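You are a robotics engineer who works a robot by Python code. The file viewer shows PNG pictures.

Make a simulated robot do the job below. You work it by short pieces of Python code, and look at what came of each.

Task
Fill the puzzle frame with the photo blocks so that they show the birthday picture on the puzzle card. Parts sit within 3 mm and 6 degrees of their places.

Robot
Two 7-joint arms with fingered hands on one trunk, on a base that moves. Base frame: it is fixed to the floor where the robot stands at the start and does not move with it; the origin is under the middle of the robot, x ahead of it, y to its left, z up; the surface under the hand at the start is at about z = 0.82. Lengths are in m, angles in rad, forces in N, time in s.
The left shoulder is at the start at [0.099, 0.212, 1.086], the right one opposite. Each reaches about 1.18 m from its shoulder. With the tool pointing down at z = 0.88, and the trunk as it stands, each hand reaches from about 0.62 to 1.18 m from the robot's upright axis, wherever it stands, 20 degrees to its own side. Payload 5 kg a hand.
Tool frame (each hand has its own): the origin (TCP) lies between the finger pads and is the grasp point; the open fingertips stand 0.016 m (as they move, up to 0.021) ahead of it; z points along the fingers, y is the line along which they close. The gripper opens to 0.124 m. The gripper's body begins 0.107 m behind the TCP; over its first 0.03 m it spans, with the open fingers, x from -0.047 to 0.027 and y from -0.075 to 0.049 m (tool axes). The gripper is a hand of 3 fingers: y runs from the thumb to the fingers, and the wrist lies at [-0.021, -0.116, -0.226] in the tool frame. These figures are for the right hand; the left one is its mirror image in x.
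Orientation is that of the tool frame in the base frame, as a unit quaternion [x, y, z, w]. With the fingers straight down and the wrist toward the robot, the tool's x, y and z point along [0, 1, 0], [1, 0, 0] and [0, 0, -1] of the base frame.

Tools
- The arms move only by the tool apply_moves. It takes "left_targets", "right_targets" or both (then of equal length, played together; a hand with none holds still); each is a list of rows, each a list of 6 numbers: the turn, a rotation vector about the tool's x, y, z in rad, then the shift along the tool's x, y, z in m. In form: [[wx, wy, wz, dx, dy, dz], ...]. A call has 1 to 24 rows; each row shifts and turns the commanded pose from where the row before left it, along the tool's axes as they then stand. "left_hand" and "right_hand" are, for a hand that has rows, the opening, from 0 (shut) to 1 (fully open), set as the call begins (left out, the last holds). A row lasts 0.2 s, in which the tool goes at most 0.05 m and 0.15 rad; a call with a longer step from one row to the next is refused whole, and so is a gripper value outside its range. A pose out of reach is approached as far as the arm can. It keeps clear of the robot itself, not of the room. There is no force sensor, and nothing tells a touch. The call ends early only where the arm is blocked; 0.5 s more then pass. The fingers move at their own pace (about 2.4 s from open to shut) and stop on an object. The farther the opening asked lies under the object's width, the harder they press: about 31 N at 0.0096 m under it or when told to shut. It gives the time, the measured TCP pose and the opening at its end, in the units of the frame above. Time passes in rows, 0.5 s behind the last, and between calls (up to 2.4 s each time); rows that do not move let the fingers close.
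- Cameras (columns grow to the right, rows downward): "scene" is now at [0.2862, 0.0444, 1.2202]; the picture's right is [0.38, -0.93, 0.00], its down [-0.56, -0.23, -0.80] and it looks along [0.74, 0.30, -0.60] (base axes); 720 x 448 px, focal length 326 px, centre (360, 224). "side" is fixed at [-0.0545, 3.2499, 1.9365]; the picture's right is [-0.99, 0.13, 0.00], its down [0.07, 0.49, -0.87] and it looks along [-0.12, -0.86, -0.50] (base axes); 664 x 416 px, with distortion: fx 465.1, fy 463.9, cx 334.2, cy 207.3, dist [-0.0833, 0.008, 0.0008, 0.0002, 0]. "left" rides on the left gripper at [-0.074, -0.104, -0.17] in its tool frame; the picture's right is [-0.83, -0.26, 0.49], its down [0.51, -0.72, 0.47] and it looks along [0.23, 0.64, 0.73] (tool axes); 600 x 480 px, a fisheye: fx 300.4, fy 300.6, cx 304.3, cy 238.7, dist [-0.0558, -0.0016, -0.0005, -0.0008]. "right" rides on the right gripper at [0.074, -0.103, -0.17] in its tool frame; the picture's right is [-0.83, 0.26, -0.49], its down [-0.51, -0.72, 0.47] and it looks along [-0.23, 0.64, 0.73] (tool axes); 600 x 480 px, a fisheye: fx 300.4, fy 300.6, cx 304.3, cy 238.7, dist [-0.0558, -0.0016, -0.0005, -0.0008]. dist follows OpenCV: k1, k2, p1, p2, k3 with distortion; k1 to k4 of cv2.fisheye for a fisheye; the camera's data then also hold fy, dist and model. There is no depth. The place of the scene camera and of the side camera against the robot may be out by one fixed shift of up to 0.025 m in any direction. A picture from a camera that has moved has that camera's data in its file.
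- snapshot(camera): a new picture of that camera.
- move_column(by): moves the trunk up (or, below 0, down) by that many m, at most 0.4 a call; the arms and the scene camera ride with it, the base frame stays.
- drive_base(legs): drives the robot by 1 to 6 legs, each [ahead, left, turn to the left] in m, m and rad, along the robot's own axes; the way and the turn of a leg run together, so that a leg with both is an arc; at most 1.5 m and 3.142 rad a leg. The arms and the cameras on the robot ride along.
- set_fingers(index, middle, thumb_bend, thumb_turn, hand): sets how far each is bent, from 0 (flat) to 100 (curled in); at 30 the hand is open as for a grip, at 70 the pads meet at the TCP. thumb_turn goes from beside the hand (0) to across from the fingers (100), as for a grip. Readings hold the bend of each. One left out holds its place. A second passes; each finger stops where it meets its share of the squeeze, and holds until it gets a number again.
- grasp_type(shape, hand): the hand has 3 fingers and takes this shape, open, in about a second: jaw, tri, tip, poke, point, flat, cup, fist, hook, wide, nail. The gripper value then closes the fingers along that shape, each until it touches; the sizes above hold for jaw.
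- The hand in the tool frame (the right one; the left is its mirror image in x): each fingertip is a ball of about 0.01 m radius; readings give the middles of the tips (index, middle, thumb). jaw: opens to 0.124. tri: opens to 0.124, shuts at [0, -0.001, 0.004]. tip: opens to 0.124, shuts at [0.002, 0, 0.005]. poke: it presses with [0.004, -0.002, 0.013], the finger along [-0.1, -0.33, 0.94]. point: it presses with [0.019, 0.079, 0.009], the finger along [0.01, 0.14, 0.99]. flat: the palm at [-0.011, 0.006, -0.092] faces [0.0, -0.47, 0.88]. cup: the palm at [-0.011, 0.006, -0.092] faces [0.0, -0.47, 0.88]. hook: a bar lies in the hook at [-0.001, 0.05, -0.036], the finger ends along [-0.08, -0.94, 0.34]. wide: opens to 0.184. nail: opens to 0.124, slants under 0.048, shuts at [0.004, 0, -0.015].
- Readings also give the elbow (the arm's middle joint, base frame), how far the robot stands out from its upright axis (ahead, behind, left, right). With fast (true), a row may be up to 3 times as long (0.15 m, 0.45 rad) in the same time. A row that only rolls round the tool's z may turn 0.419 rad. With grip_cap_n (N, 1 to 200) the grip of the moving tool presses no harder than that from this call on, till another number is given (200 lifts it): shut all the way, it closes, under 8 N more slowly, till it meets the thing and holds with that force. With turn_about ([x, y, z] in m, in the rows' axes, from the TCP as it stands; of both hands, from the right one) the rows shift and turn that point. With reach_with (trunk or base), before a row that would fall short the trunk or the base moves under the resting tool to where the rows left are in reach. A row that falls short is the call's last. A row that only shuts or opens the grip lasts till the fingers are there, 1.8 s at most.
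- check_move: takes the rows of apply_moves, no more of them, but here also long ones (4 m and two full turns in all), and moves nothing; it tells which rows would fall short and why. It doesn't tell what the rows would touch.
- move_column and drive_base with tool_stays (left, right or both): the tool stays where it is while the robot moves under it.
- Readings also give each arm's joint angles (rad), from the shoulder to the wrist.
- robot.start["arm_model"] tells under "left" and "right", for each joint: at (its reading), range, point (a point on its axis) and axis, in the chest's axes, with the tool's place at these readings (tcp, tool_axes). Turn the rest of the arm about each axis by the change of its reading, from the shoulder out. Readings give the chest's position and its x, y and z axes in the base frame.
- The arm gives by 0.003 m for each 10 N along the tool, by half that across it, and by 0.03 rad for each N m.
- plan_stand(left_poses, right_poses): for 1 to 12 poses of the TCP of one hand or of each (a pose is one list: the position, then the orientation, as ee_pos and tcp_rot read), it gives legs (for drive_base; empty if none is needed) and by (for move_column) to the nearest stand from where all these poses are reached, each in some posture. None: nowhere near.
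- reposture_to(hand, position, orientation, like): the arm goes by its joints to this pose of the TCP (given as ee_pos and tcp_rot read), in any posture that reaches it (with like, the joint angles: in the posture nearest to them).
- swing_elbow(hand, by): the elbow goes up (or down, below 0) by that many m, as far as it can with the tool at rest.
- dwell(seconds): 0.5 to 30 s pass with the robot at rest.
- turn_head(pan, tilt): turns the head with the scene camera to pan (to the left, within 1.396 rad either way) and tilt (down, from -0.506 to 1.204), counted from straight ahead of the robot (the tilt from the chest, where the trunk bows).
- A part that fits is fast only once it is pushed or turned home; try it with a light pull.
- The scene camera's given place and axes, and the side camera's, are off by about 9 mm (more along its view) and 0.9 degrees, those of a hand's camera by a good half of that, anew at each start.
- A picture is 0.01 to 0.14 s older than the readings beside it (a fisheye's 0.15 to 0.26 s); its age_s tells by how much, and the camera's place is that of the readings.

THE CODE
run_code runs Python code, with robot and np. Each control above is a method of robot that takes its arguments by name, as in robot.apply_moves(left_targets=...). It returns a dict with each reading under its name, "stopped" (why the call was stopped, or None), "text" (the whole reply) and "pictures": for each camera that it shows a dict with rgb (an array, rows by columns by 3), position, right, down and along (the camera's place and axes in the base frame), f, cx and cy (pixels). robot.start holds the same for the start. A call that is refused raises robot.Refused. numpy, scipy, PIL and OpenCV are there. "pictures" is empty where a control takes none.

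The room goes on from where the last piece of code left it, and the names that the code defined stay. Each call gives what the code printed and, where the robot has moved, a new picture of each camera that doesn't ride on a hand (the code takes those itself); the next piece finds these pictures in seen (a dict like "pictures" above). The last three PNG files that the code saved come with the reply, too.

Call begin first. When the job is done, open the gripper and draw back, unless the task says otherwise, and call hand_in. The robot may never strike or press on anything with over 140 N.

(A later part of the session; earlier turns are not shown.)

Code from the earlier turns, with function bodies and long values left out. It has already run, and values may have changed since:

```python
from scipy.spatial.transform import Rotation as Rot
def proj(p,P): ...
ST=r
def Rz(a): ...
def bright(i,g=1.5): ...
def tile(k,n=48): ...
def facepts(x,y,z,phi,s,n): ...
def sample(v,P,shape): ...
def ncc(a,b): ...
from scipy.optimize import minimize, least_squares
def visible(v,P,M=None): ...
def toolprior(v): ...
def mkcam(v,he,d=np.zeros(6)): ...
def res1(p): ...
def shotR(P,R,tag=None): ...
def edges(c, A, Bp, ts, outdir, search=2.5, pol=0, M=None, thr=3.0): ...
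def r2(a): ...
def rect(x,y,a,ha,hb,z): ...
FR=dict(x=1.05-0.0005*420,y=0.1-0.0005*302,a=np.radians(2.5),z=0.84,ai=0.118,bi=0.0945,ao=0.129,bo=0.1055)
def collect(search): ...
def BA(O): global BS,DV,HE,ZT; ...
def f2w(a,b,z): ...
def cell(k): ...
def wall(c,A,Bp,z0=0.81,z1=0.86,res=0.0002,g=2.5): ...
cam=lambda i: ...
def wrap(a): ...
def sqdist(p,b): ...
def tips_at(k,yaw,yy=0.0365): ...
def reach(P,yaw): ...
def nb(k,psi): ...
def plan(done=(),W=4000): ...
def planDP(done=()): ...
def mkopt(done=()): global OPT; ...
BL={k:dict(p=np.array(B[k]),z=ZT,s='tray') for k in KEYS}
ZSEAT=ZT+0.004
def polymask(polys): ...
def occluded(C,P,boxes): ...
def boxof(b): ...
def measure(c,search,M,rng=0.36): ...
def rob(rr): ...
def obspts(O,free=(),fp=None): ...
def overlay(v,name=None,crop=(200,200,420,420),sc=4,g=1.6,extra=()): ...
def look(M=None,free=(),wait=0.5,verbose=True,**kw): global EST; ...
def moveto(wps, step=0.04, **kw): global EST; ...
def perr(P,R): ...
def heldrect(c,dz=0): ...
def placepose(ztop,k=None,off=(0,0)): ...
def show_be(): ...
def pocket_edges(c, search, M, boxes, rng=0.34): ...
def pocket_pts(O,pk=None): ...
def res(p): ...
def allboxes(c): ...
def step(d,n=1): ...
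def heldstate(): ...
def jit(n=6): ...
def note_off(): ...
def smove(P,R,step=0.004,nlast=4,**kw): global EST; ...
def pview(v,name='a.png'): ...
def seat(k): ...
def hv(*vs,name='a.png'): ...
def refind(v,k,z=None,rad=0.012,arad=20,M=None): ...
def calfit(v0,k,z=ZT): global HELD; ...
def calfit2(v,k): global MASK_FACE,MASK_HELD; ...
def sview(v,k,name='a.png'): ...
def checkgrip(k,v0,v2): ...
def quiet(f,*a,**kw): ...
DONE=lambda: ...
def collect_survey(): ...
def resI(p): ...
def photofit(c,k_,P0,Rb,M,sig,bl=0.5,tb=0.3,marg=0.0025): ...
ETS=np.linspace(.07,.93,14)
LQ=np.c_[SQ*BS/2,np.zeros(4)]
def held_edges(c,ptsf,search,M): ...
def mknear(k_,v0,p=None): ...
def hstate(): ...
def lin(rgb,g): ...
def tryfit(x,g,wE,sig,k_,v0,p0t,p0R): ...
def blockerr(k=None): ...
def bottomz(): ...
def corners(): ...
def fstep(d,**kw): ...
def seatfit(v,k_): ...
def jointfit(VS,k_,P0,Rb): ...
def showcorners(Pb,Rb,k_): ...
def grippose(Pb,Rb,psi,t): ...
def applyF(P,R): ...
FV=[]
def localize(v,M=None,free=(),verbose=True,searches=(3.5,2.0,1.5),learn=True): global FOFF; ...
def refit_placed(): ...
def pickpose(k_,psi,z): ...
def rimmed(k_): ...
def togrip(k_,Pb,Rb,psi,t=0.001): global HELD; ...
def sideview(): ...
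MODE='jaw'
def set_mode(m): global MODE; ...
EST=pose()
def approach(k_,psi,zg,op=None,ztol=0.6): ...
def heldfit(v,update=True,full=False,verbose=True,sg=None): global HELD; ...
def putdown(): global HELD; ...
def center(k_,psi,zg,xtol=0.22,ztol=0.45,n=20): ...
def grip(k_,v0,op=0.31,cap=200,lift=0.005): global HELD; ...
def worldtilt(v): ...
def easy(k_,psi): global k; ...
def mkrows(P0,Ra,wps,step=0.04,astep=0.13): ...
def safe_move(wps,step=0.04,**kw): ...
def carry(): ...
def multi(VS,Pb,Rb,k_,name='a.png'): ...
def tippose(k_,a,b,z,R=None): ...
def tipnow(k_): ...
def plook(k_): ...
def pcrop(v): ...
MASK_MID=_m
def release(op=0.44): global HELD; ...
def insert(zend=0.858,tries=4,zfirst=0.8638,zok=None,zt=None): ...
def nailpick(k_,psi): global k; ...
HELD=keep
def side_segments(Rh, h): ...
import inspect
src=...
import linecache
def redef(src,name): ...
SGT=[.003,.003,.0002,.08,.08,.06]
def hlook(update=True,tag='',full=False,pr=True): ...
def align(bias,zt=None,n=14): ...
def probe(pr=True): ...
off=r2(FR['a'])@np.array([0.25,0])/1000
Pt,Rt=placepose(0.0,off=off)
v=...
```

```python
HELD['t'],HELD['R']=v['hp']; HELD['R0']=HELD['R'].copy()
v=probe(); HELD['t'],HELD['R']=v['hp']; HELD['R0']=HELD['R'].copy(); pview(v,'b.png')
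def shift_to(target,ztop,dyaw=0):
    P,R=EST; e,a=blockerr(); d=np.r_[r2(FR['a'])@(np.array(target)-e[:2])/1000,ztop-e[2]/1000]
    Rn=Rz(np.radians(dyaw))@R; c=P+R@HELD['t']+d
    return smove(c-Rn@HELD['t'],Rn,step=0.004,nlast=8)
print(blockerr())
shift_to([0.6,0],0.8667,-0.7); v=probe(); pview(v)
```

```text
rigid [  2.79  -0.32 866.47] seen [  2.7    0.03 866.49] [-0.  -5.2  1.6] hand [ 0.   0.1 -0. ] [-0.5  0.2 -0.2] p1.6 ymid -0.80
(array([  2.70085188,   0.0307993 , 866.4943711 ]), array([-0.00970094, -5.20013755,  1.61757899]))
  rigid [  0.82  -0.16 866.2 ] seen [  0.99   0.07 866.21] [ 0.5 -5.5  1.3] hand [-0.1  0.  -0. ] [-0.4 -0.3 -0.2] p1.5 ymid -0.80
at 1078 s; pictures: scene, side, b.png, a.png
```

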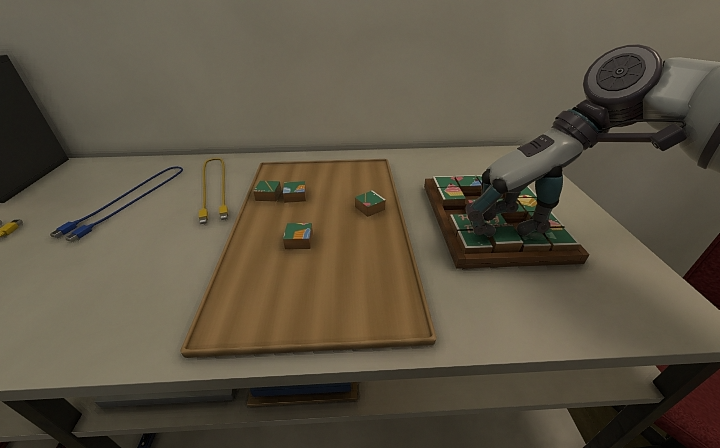

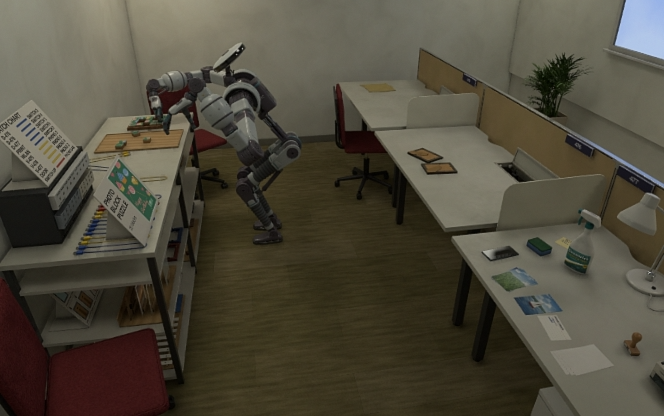

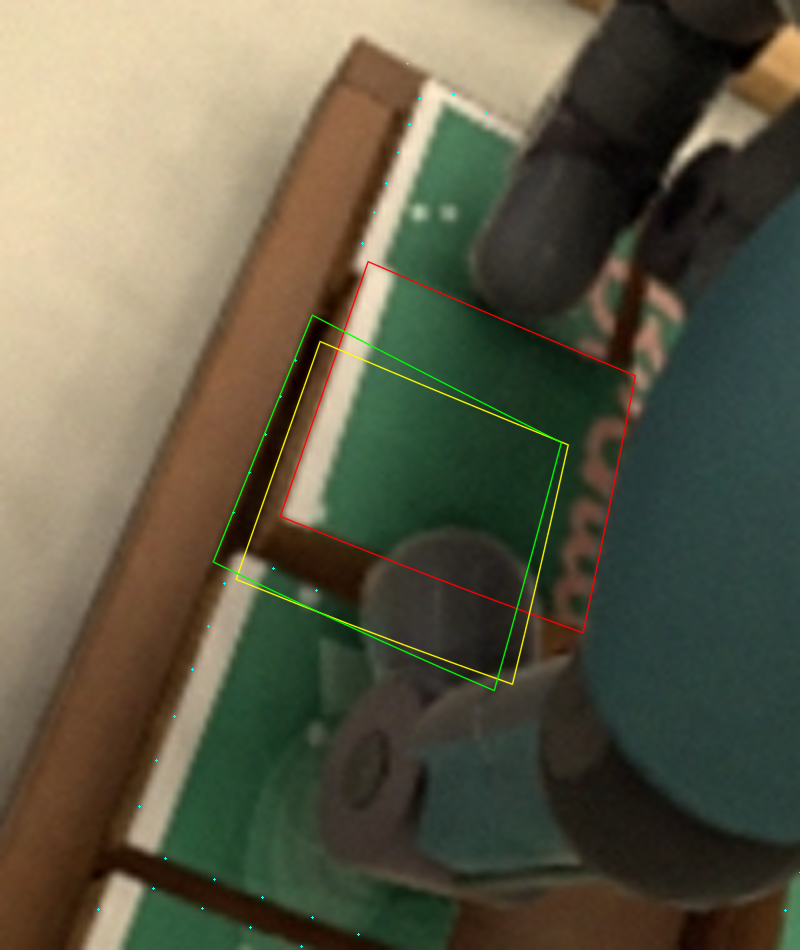

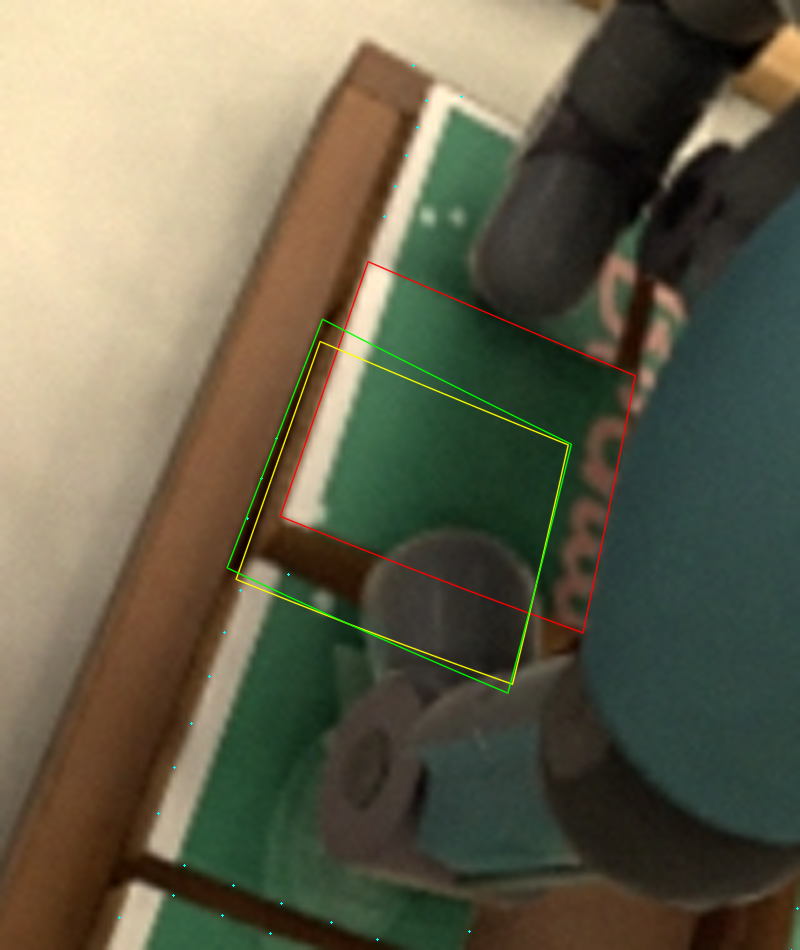

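```python
HELD['t'],HELD['R']=v['hp']; HELD['R0']=HELD['R'].copy()
shift_to([0.0,0],0.8660,-0.7); v=probe(); HELD['t'],HELD['R']=v['hp']; HELD['R0']=HELD['R'].copy()
if abs(v['e'][0])<0.6 and abs(v['e'][1])<0.6:
    shift_to([0.1,0],0.8635,0); v=probe()
pview(v)
```

```text
rigid [  0.15  -0.11 864.98] seen [  0.19  -0.37 864.95] [-0.1 -5.6  0.7] hand [-0.  -0.1  0. ] [ 0.4 -0.1  0.1] p1.5 ymid -0.80
  rigid [  0.92  -0.56 862.71] seen [  0.1   -1.25 862.75] [-1.9 -4.9 -1.1] hand [0.5 0.1 0. ] [1.6 0.6 2.1] p1.6 ymid -0.70
at 1080 s; pictures: scene, side, a.png
```

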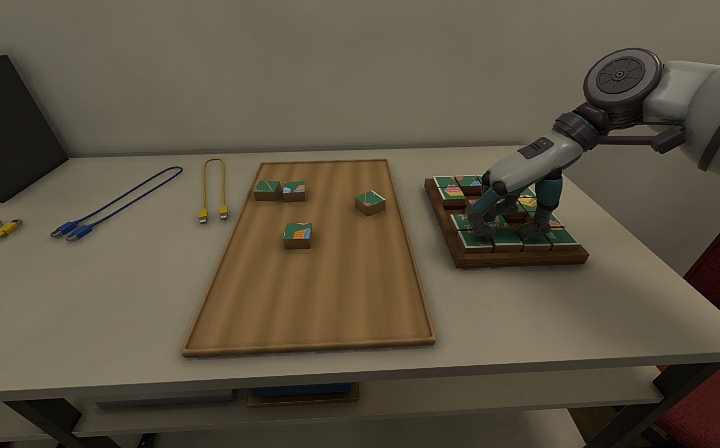

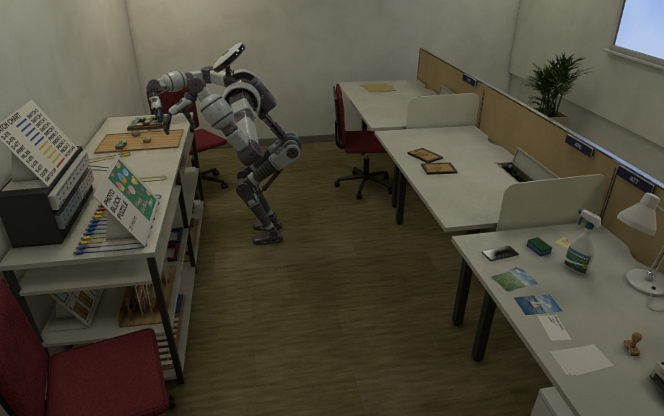

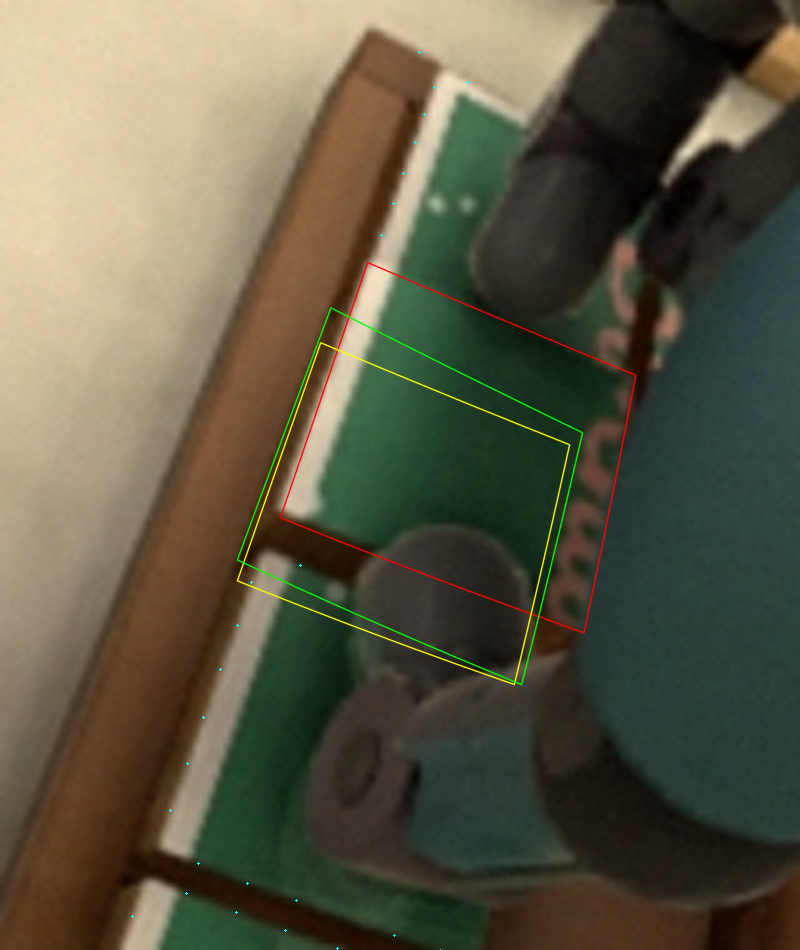

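```python
HELD['t'],HELD['R']=v['hp']; HELD['R0']=HELD['R'].copy()
fstep(np.array([0.4,0.2,-1.2])); v=probe(); pview(v)
if v['e'][2]<862.3: release(0.37)
```

```text
rigid [  0.23  -1.01 861.9 ] seen [ -0.27  -0.26 861.92] [-0.1 -3.5 -0.3] hand [-0.1 -0.  -0. ] [-1.7  1.4 -0.9] p1.5 ymid -0.70
seat (4, 1) [-1.17  1.08] dz -7.1 [25.9 55.3 -1.1] res 0.5 2 FOFF [-0.6 -1.9  9.5]
Traceback (most recent call last):
  File "code97", line 3, in <module>
    if v['e'][2]<862.3: release(0.37)
                        ~~~~~~~^^^^^^
  File "code86", line 15, in release
    if s>4.5 or abs(Pb_[2]-ZSEAT)>0.0015 or np.abs(a[:2]).max()>2.5: raise RuntimeError('not seated')
                                                                     ^^^^^^^^^^^^^^^^^^^^^^^^^^^^^^^^
RuntimeError: not seated
at 1089 s; pictures: scene, side, a.png, seat.png
```

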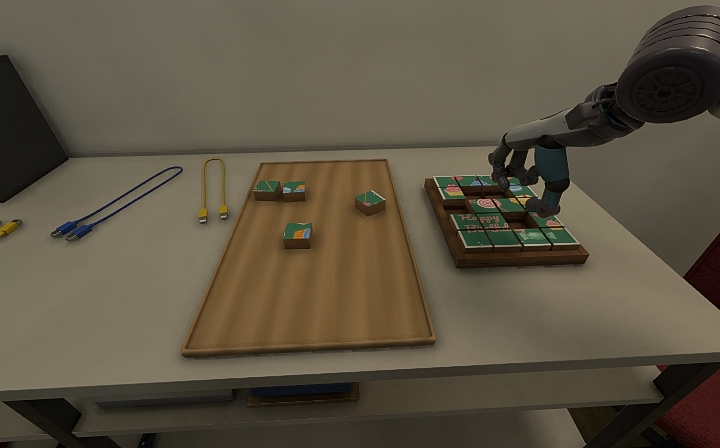

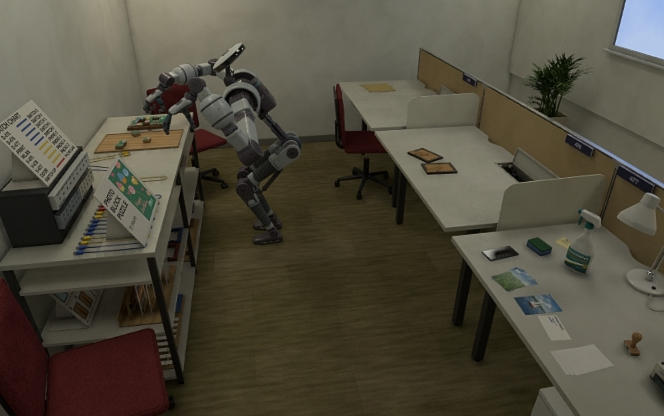

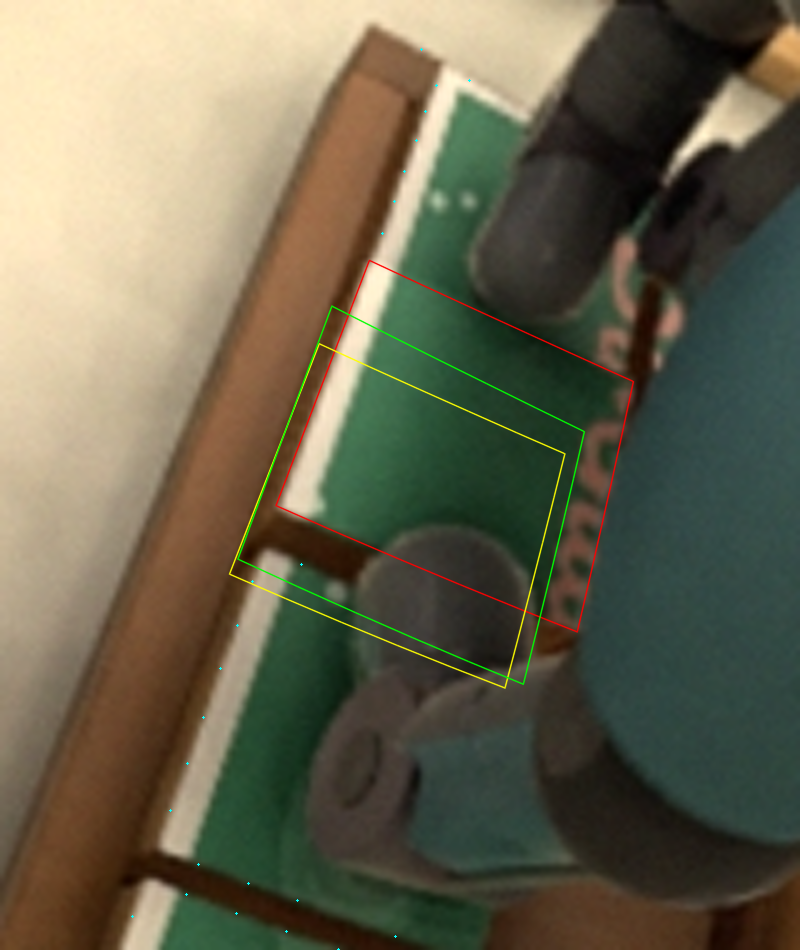

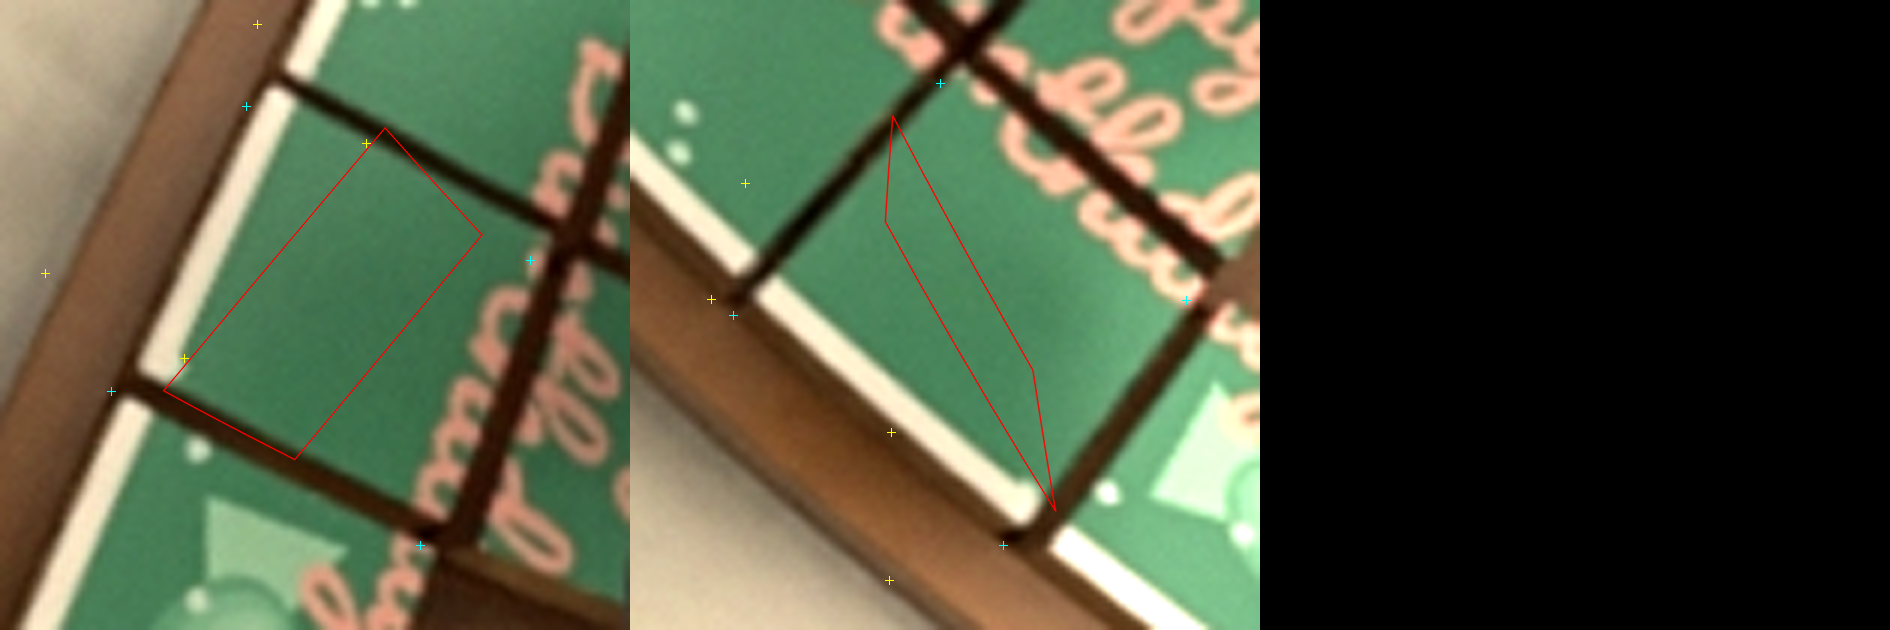

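```python
def edgefit(VS,k_,P0=None,Rb=None,M=None):
    P0=np.r_[cell(k_),ZSEAT] if P0 is None else P0; Rb=Rz(FR['a']) if Rb is None else Rb; p=np.zeros(7); M=MASK_MID if M is None else M
    pts=lambda p,l:P0+p[:3]+(l*(1+p[6]))@(Rot.from_rotvec(p[3:6]).as_matrix()@Rb).T
    for search in (2.5,1.8,1.3):
        data=[]
        for x in VS:
            c=x['c']; C=pts(p,LQ); O=[]
            for e in range(4):
                od=(C[e]+C[(e+1)%4])/2-C.mean(0); od/=np.linalg.norm(od)
                for t,uv,n,g in edges(c,C[e],C[(e+1)%4],ETS,od,search,-1,M): O.append((*(LQ[e]*(1-t)+LQ[(e+1)%4]*t),*uv,*n))
            if len(O)>=14: data.append((c,np.array(O)))
        if not data: return None
        def res(p):
            res.r=np.concatenate([((proj(c,pts(p,O[:,:3]))-O[:,3:5])*O[:,5:7]).sum(1) for c,O in data]); return np.r_[rob(res.r/0.4),p/[.004,.004,.006,.15,.15,.1,.01]]
        p=least_squares(res,p,x_scale=[.001]*3+[.02]*4,max_nfev=20).x; res(p)
    return P0+p[:3],Rot.from_rotvec(p[3:6]).as_matrix()@Rb,np.median(np.abs(res.r)),len(data)
def report(k_,f,tag=''):
    if f is None: print(k_,'not seen'); return
    Pb_,Rb_,s,n=f; a=np.degrees(Rot.from_matrix(Rz(-FR['a'])@Rb_).as_rotvec())
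    print(tag,k_,(r2(-FR['a'])@(Pb_[:2]-cell(k_))*1000).round(2),'dz %.1f'%((Pb_[2]-ZSEAT)*1000),a.round(1),'res %.2f'%s,n); return a
for k_ in [(4,1),(4,0),(4,2),(3,1),(3,0)]: report(k_,edgefit(release.VS,k_))
f=edgefit(release.VS,(4,1)); multi(release.VS,f[0],f[1],(4,1),'seat.png')
```

```text
(4, 1) [-0.45  0.76] dz 0.2 [-0.4 -0.7 -0. ] res 0.07 2
 (4, 0) [-0.07 -0.43] dz 0.4 [-0.3 -0.1  0.1] res 0.10 2
 (4, 2) [-0.32  0.36] dz -0.3 [1.1 0.7 0.4] res 0.06 2
 (3, 1) [0.53 0.15] dz -0.3 [-0.9 -0.3  0.8] res 0.10 2
 (3, 0) [ 0.48 -0.35] dz 0.3 [-0.1  0.5  0.8] res 0.09 2
at 1089 s; pictures: seat.png
```

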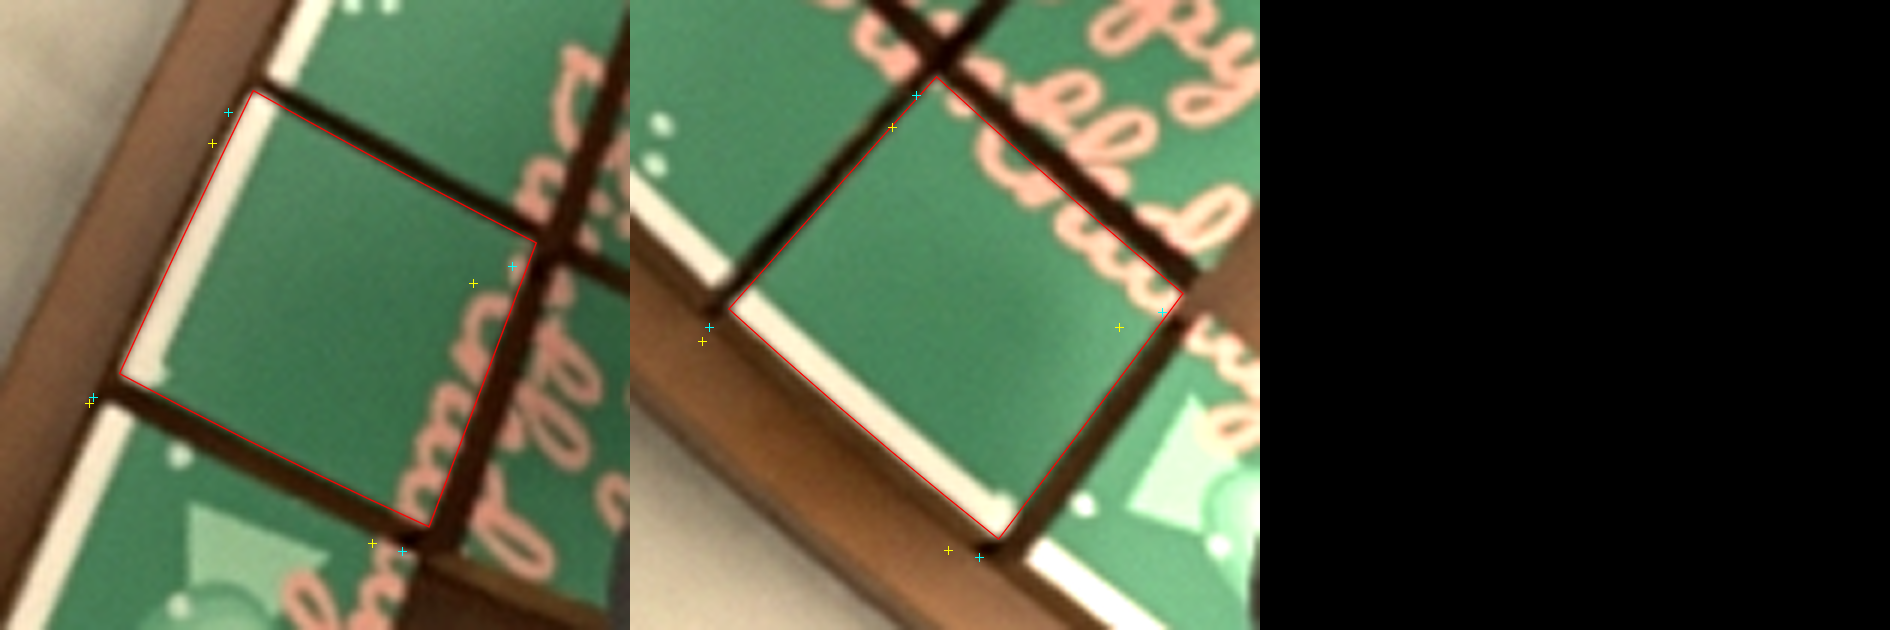

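```python
BL[(4,1)].update(s='placed',p=np.r_[f[0][:2],np.arctan2(f[1][1,0],f[1][0,0])],z=ZSEAT,since=len(FV)); refit_placed()
src=inspect.getsource(release).replace("Pb_,Rb_,s,n=jointfit(VS_,k_,np.r_[ck_,ZSEAT],Rz(FR['a']))","release.VS=VS_; Pb_,Rb_,s,n=edgefit(VS_,k_)").replace("s>4.5","s>0.3").replace("res %.1f","res %.2f")
redef(src,'release')
def take(v): HELD['t'],HELD['R']=v['hp']; HELD['R0']=HELD['R'].copy()
def lower(zend=0.8618,n=10,bias=(0,0)):
    zc=0.8675 if rimmed(HELD['k']) else 0.8657; bias=np.array(bias,float)
    v=probe(False); take(v)
    for i in range(n):
        e,a=blockerr()
        if e[2]<zend*1000+0.5: return v
        if np.abs(a[:2]).max()>8.5: pview(v); raise RuntimeError('tilted')
        bz=bottomz(); entered=bz.max()<840.6
        if np.abs(e[:2]-bias).max()>0.75 and not entered: z=e[2]/1000+0.0002
        else: z=max(zend,e[2]/1000-0.002)
        tgt=bias if not entered else e[:2]*0.5
        shift_to(tgt,z,-0.6*a[2] if not entered else 0); v=probe(); take(v)
        if v['ph']>2.9: pview(v); raise RuntimeError('fit poor')
    pview(v); raise RuntimeError('not in')
v0,v2=nailpick((2,0),90); hlook(); v,e,a=carry(); pview(v)
```

```text
===== (2, 0) 90
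at grip (2, 0) (array([-0.69,  0.1 ,  0.05]), array([-0.1 , -0.03, -0.16])) lsd [0.16 0.09 0.19]
centred 7 [ 0.38  0.17 -0.17] [ 0.   -0.06 -0.15]
  width 0.0354 t [ 2.23 -0.32 -7.46] p 1.3 [[0.004, 0.0274, -0.0139], [-0.0133, -0.0036, -0.0711], [0.0039, -0.0298, -0.016]]
  held n 25 med 0.20 photo 1.3 shift [ 0.09 -0.05  0.37] [-0.47 -1.18  0.2 ] sd [0.41 0.62 1.   0.55 0.61 0.41]
 [ 46.63 164.2  857.02] [  -1.9   -0.8 -147.5] | t [ 2.51 -0.57 -7.45] lean [1.6 1.9] e0.25 p1.3 w 0.0355 ymid -1.20
 [ 25.04 148.87 901.77] [ -0.7  -2.5 -58.9] | t [ 2.57 -0.74 -7.43] lean [2.4 1.9] e0.26 p1.3 w 0.0353 ymid -1.20
hover [ -0.76  -2.4  885.58] [-0.8 -0.5  0.6] | t [ 2.75 -0.82 -7.42] lean [3.1 2.7] e0.31 p1.5 w 0.0349 ymid -1.20
at 1116 s; pictures: scene, side, a.png
```

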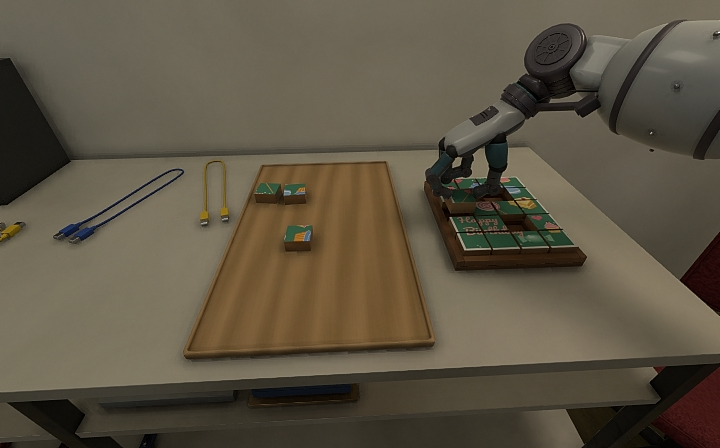

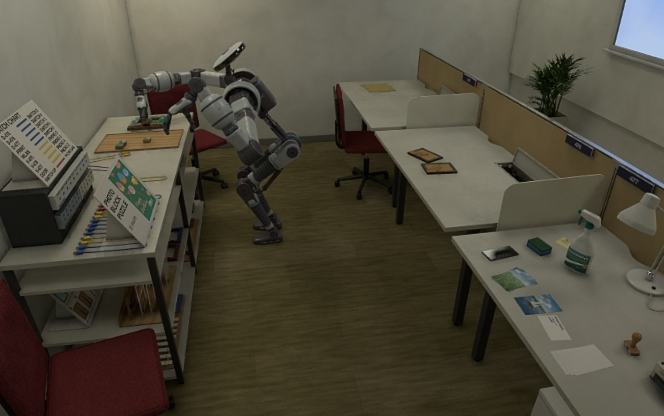

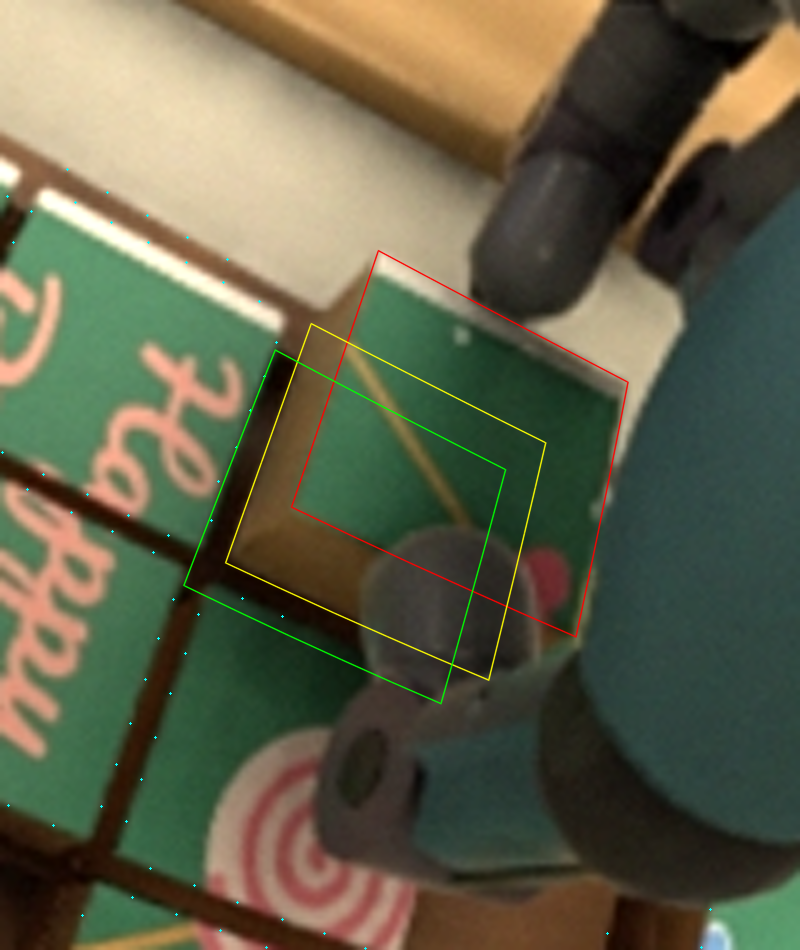

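```python
v=align([0,0]); pview(v,'b.png'); v=lower(); pview(v)
```

```text
aligned 2 [ -0.22  -0.28 868.9 ] [0.1 0.3 0.1] lsd [0.04 0.04 0.08] t [ 2.3  -0.8  -7.44] lean [4.2 3.1]
  rigid [ -0.09  -0.4  867.8 ] seen [ -0.12  -0.4  867.78] [0.1 0.2 0.1] hand [ 0. -0.  0.] [-0.   0.1  0. ] p1.4 ymid -1.25
  rigid [ -0.11  -0.1  866.63] seen [ -0.14  -0.21 866.64] [-0.   0.1 -0.2] hand [ 0.1 -0.1 -0. ] [ 0.1 -0.1  0.2] p1.4 ymid -1.25
  rigid [ -1.06  -0.14 865.86] seen [ -0.18  -0.31 865.86] [-0.2 -2.4 -0.6] hand [ 0.2 -0.1  0. ] [ 0.2 -2.5  0.2] p1.5 ymid -1.25
  rigid [ -1.11  -0.26 864.91] seen [ -0.44  -0.4  864.88] [-0.2 -3.8 -0.3] hand [-0.1 -0.1  0. ] [ 0.1 -1.4 -0.3] p1.5 ymid -1.25
  rigid [ -0.47  -0.41 864.28] seen [ -0.25  -0.43 864.29] [-0.2 -4.5 -0.6] hand [ 0.1 -0.  -0. ] [-0.  -0.7  0.3] p1.5 ymid -1.25
  rigid [ -0.94  -0.42 863.79] seen [ -0.22  -0.59 863.8 ] [-0.5 -6.4 -0.8] hand [ 0.1 -0.  -0. ] [ 0.3 -1.9  0.1] p1.5 ymid -1.25
  rigid [ -0.57  -0.78 861.94] seen [  0.22  -0.59 861.95] [ 0.2 -8.7 -0.2] hand [ 0.1 -0.1 -0. ] [-0.7 -2.2 -0.4] p1.6 ymid -1.25
at 1129 s; pictures: scene, side, b.png, a.png
```

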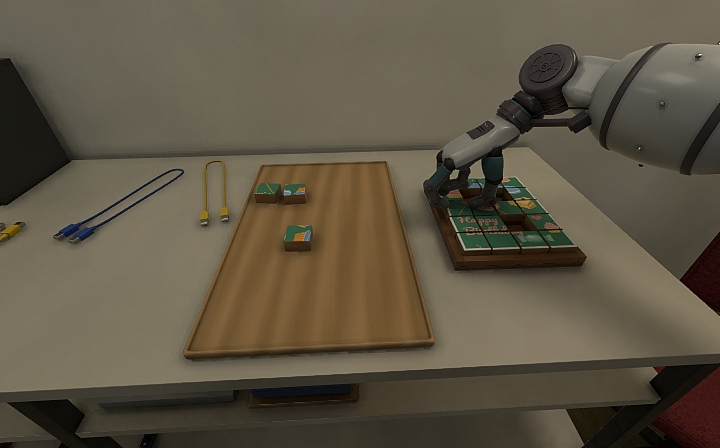

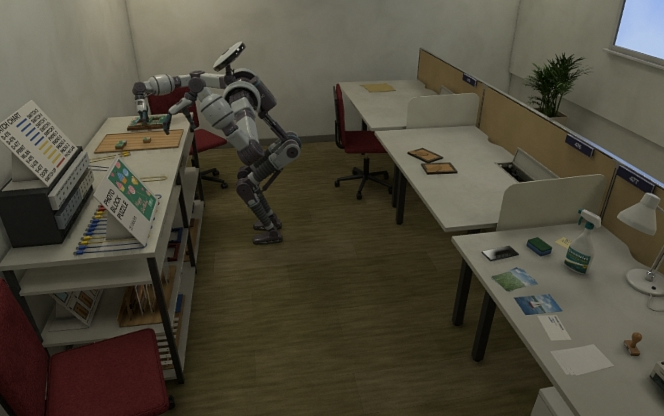

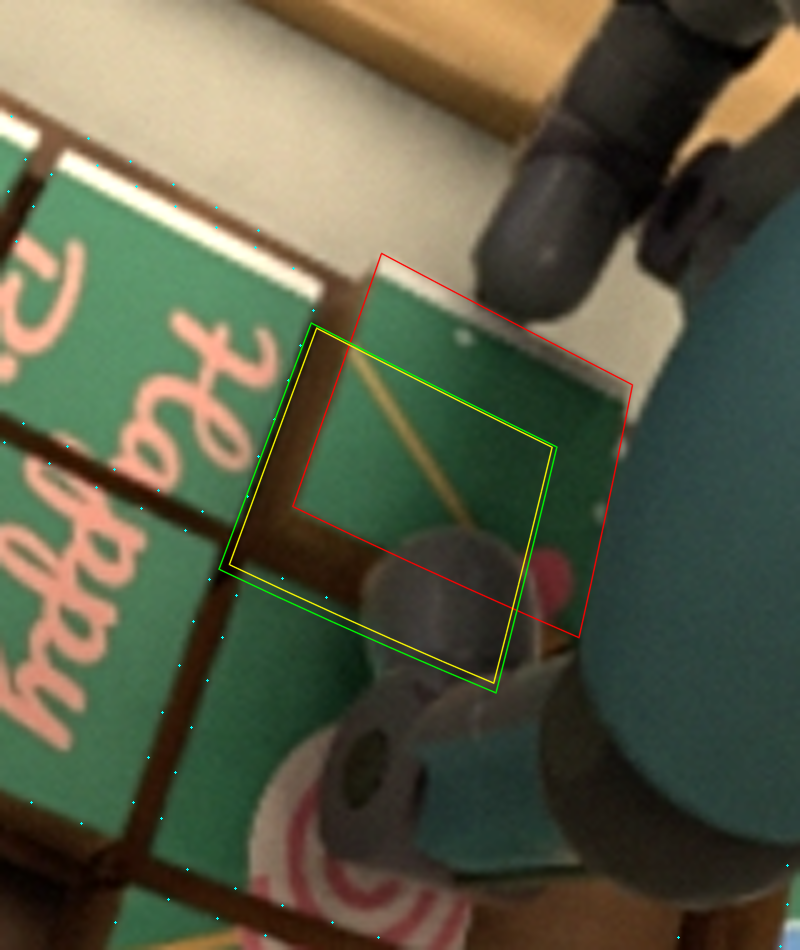

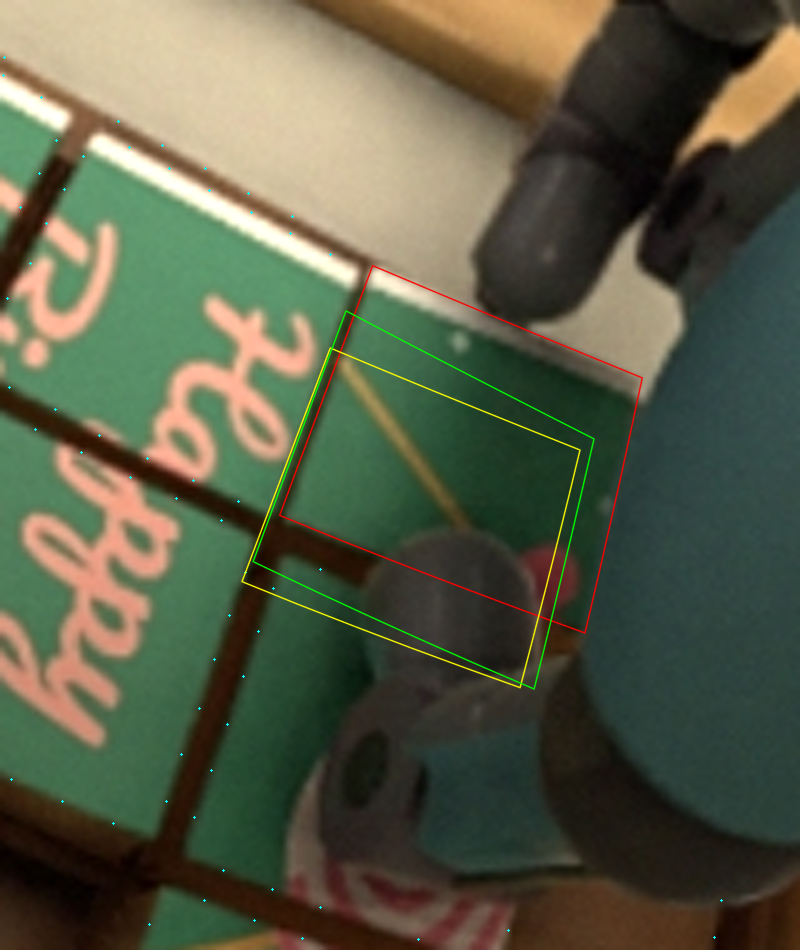

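```python
print(bottomz().round(1), EST[0])
P_,R_=EST
fstep(np.array([0.2,0.2,-1.0])); v=probe(); take(v); print(v['bz'].round(1),EST[0]); pview(v)
```

```text
[841.6 841.4 834.8 835. ] [0.8353966  0.02137347 0.85439346]
  rigid [  0.17  -0.49 860.88] seen [  0.55  -0.68 860.87] [ 0.5 -9.9 -0.7] hand [ 0.1 -0.3  0. ] [-0.3 -1.2  0.3] p1.5 ymid -1.20
[841.2 840.8 833.3 833.7] [0.83535267 0.0214792  0.85332822]
at 1130 s; pictures: scene, side, a.png
```

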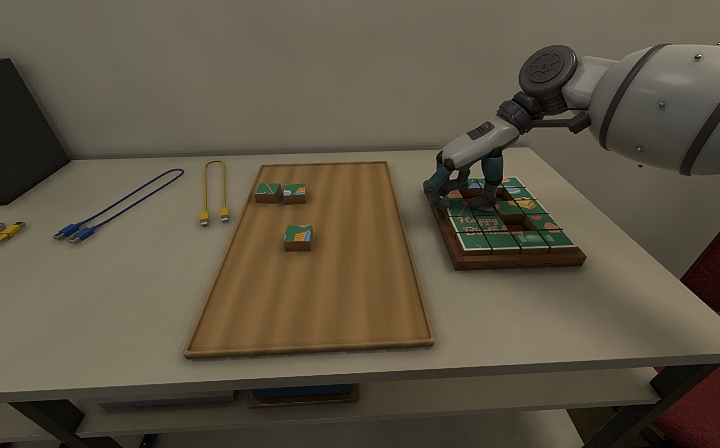

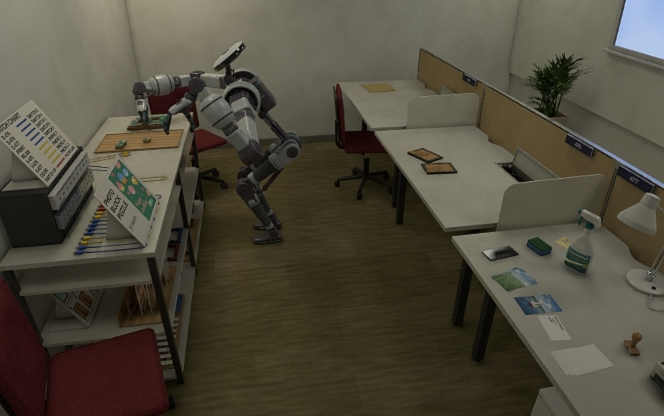

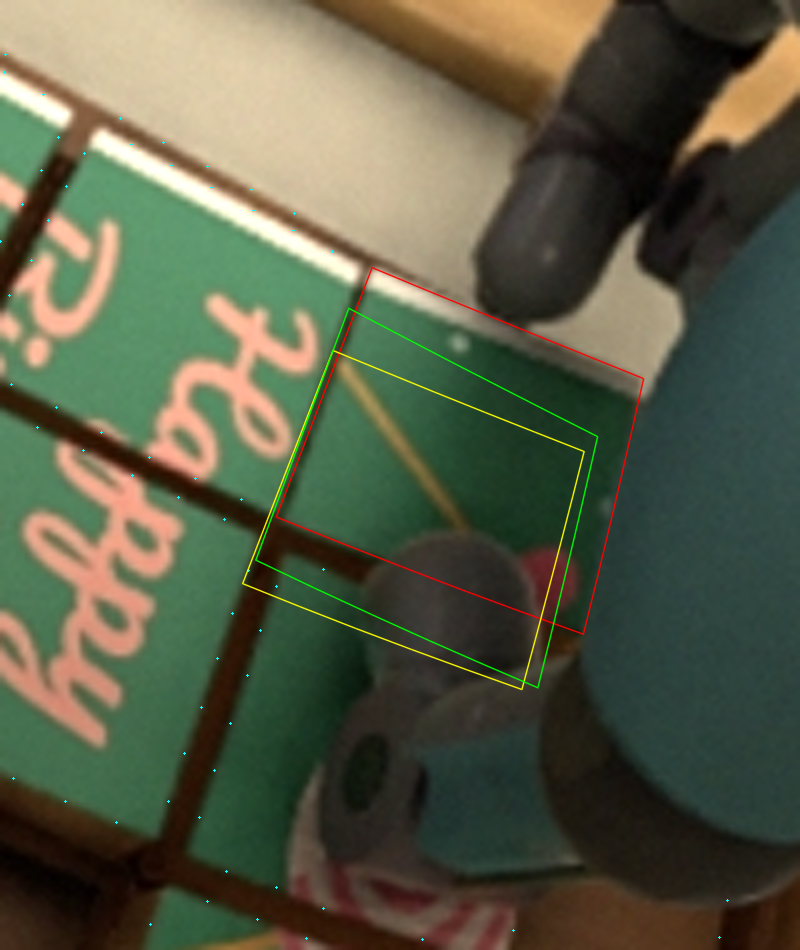

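```python
def rock(deg_xy,shift=(0,0,0),zc=0.841):
    P,R=EST; w=Rz(FR['a'])@np.radians(np.r_[deg_xy,0]); Q=Rot.from_rotvec(w).as_matrix(); c=np.r_[cell(HELD['k']),zc]
    return moveto([(c+Q@(P-c)+np.r_[r2(FR['a'])@np.array(shift[:2]),shift[2]]/1000,Q@R)],step=0.003)
rock([0,4.0],(0.3,0.2,0)); v=probe(); take(v); print(v['bz'].round(1),EST[0]); pview(v)
```

```text
rigid [  1.46  -0.47 861.83] seen [  0.73  -0.57 861.81] [ 0.4 -4.  -0.4] hand [-0.1 -0.   0. ] [ 0.3  2.1 -0.4] p1.4 ymid -1.20
[839.5 839.2 836.2 836.5] [0.83734058 0.02174115 0.85416214]
at 1131 s; pictures: scene, side, a.png
```

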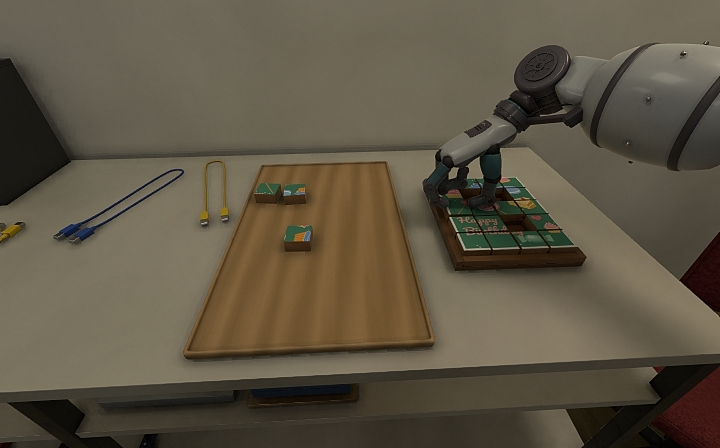

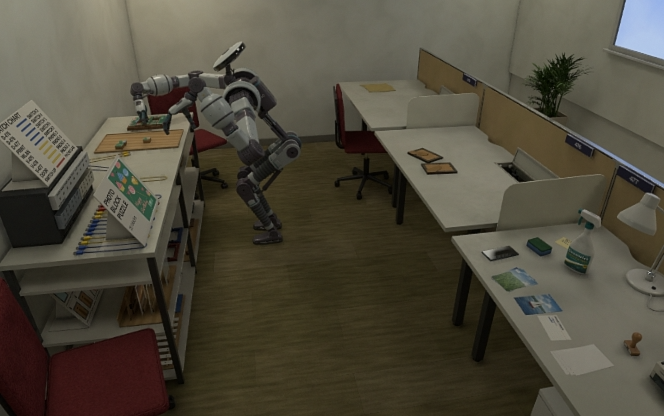

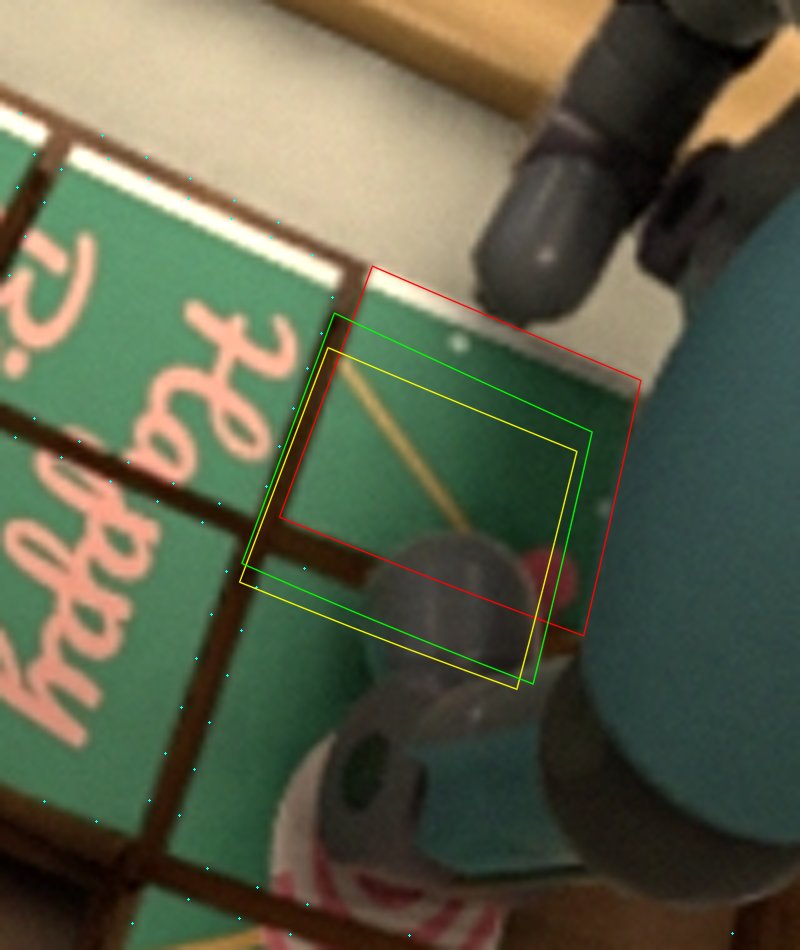

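```python
fstep(np.array([0.8,0.0,-0.5])); v=probe(); take(v); print(v['bz'].round(1))
if v['bz'].max()<840.3: release(0.37)
```

```text
rigid [  1.31  -0.51 861.61] seen [  0.7   -0.36 861.63] [-0.7 -2.3 -0.2] hand [-0.1  0.6  0. ] [1.1 1.6 0. ] p1.4 ymid -1.00
[838.3 838.8 837.  836.5]
seat (2, 0) [0.49 0.78] dz 0.3 [ 0.  -0.2  0.2] res 0.08 2 FOFF [-0.7 -1.4 10.3]
at 1140 s; pictures: scene, side, seat.png
```

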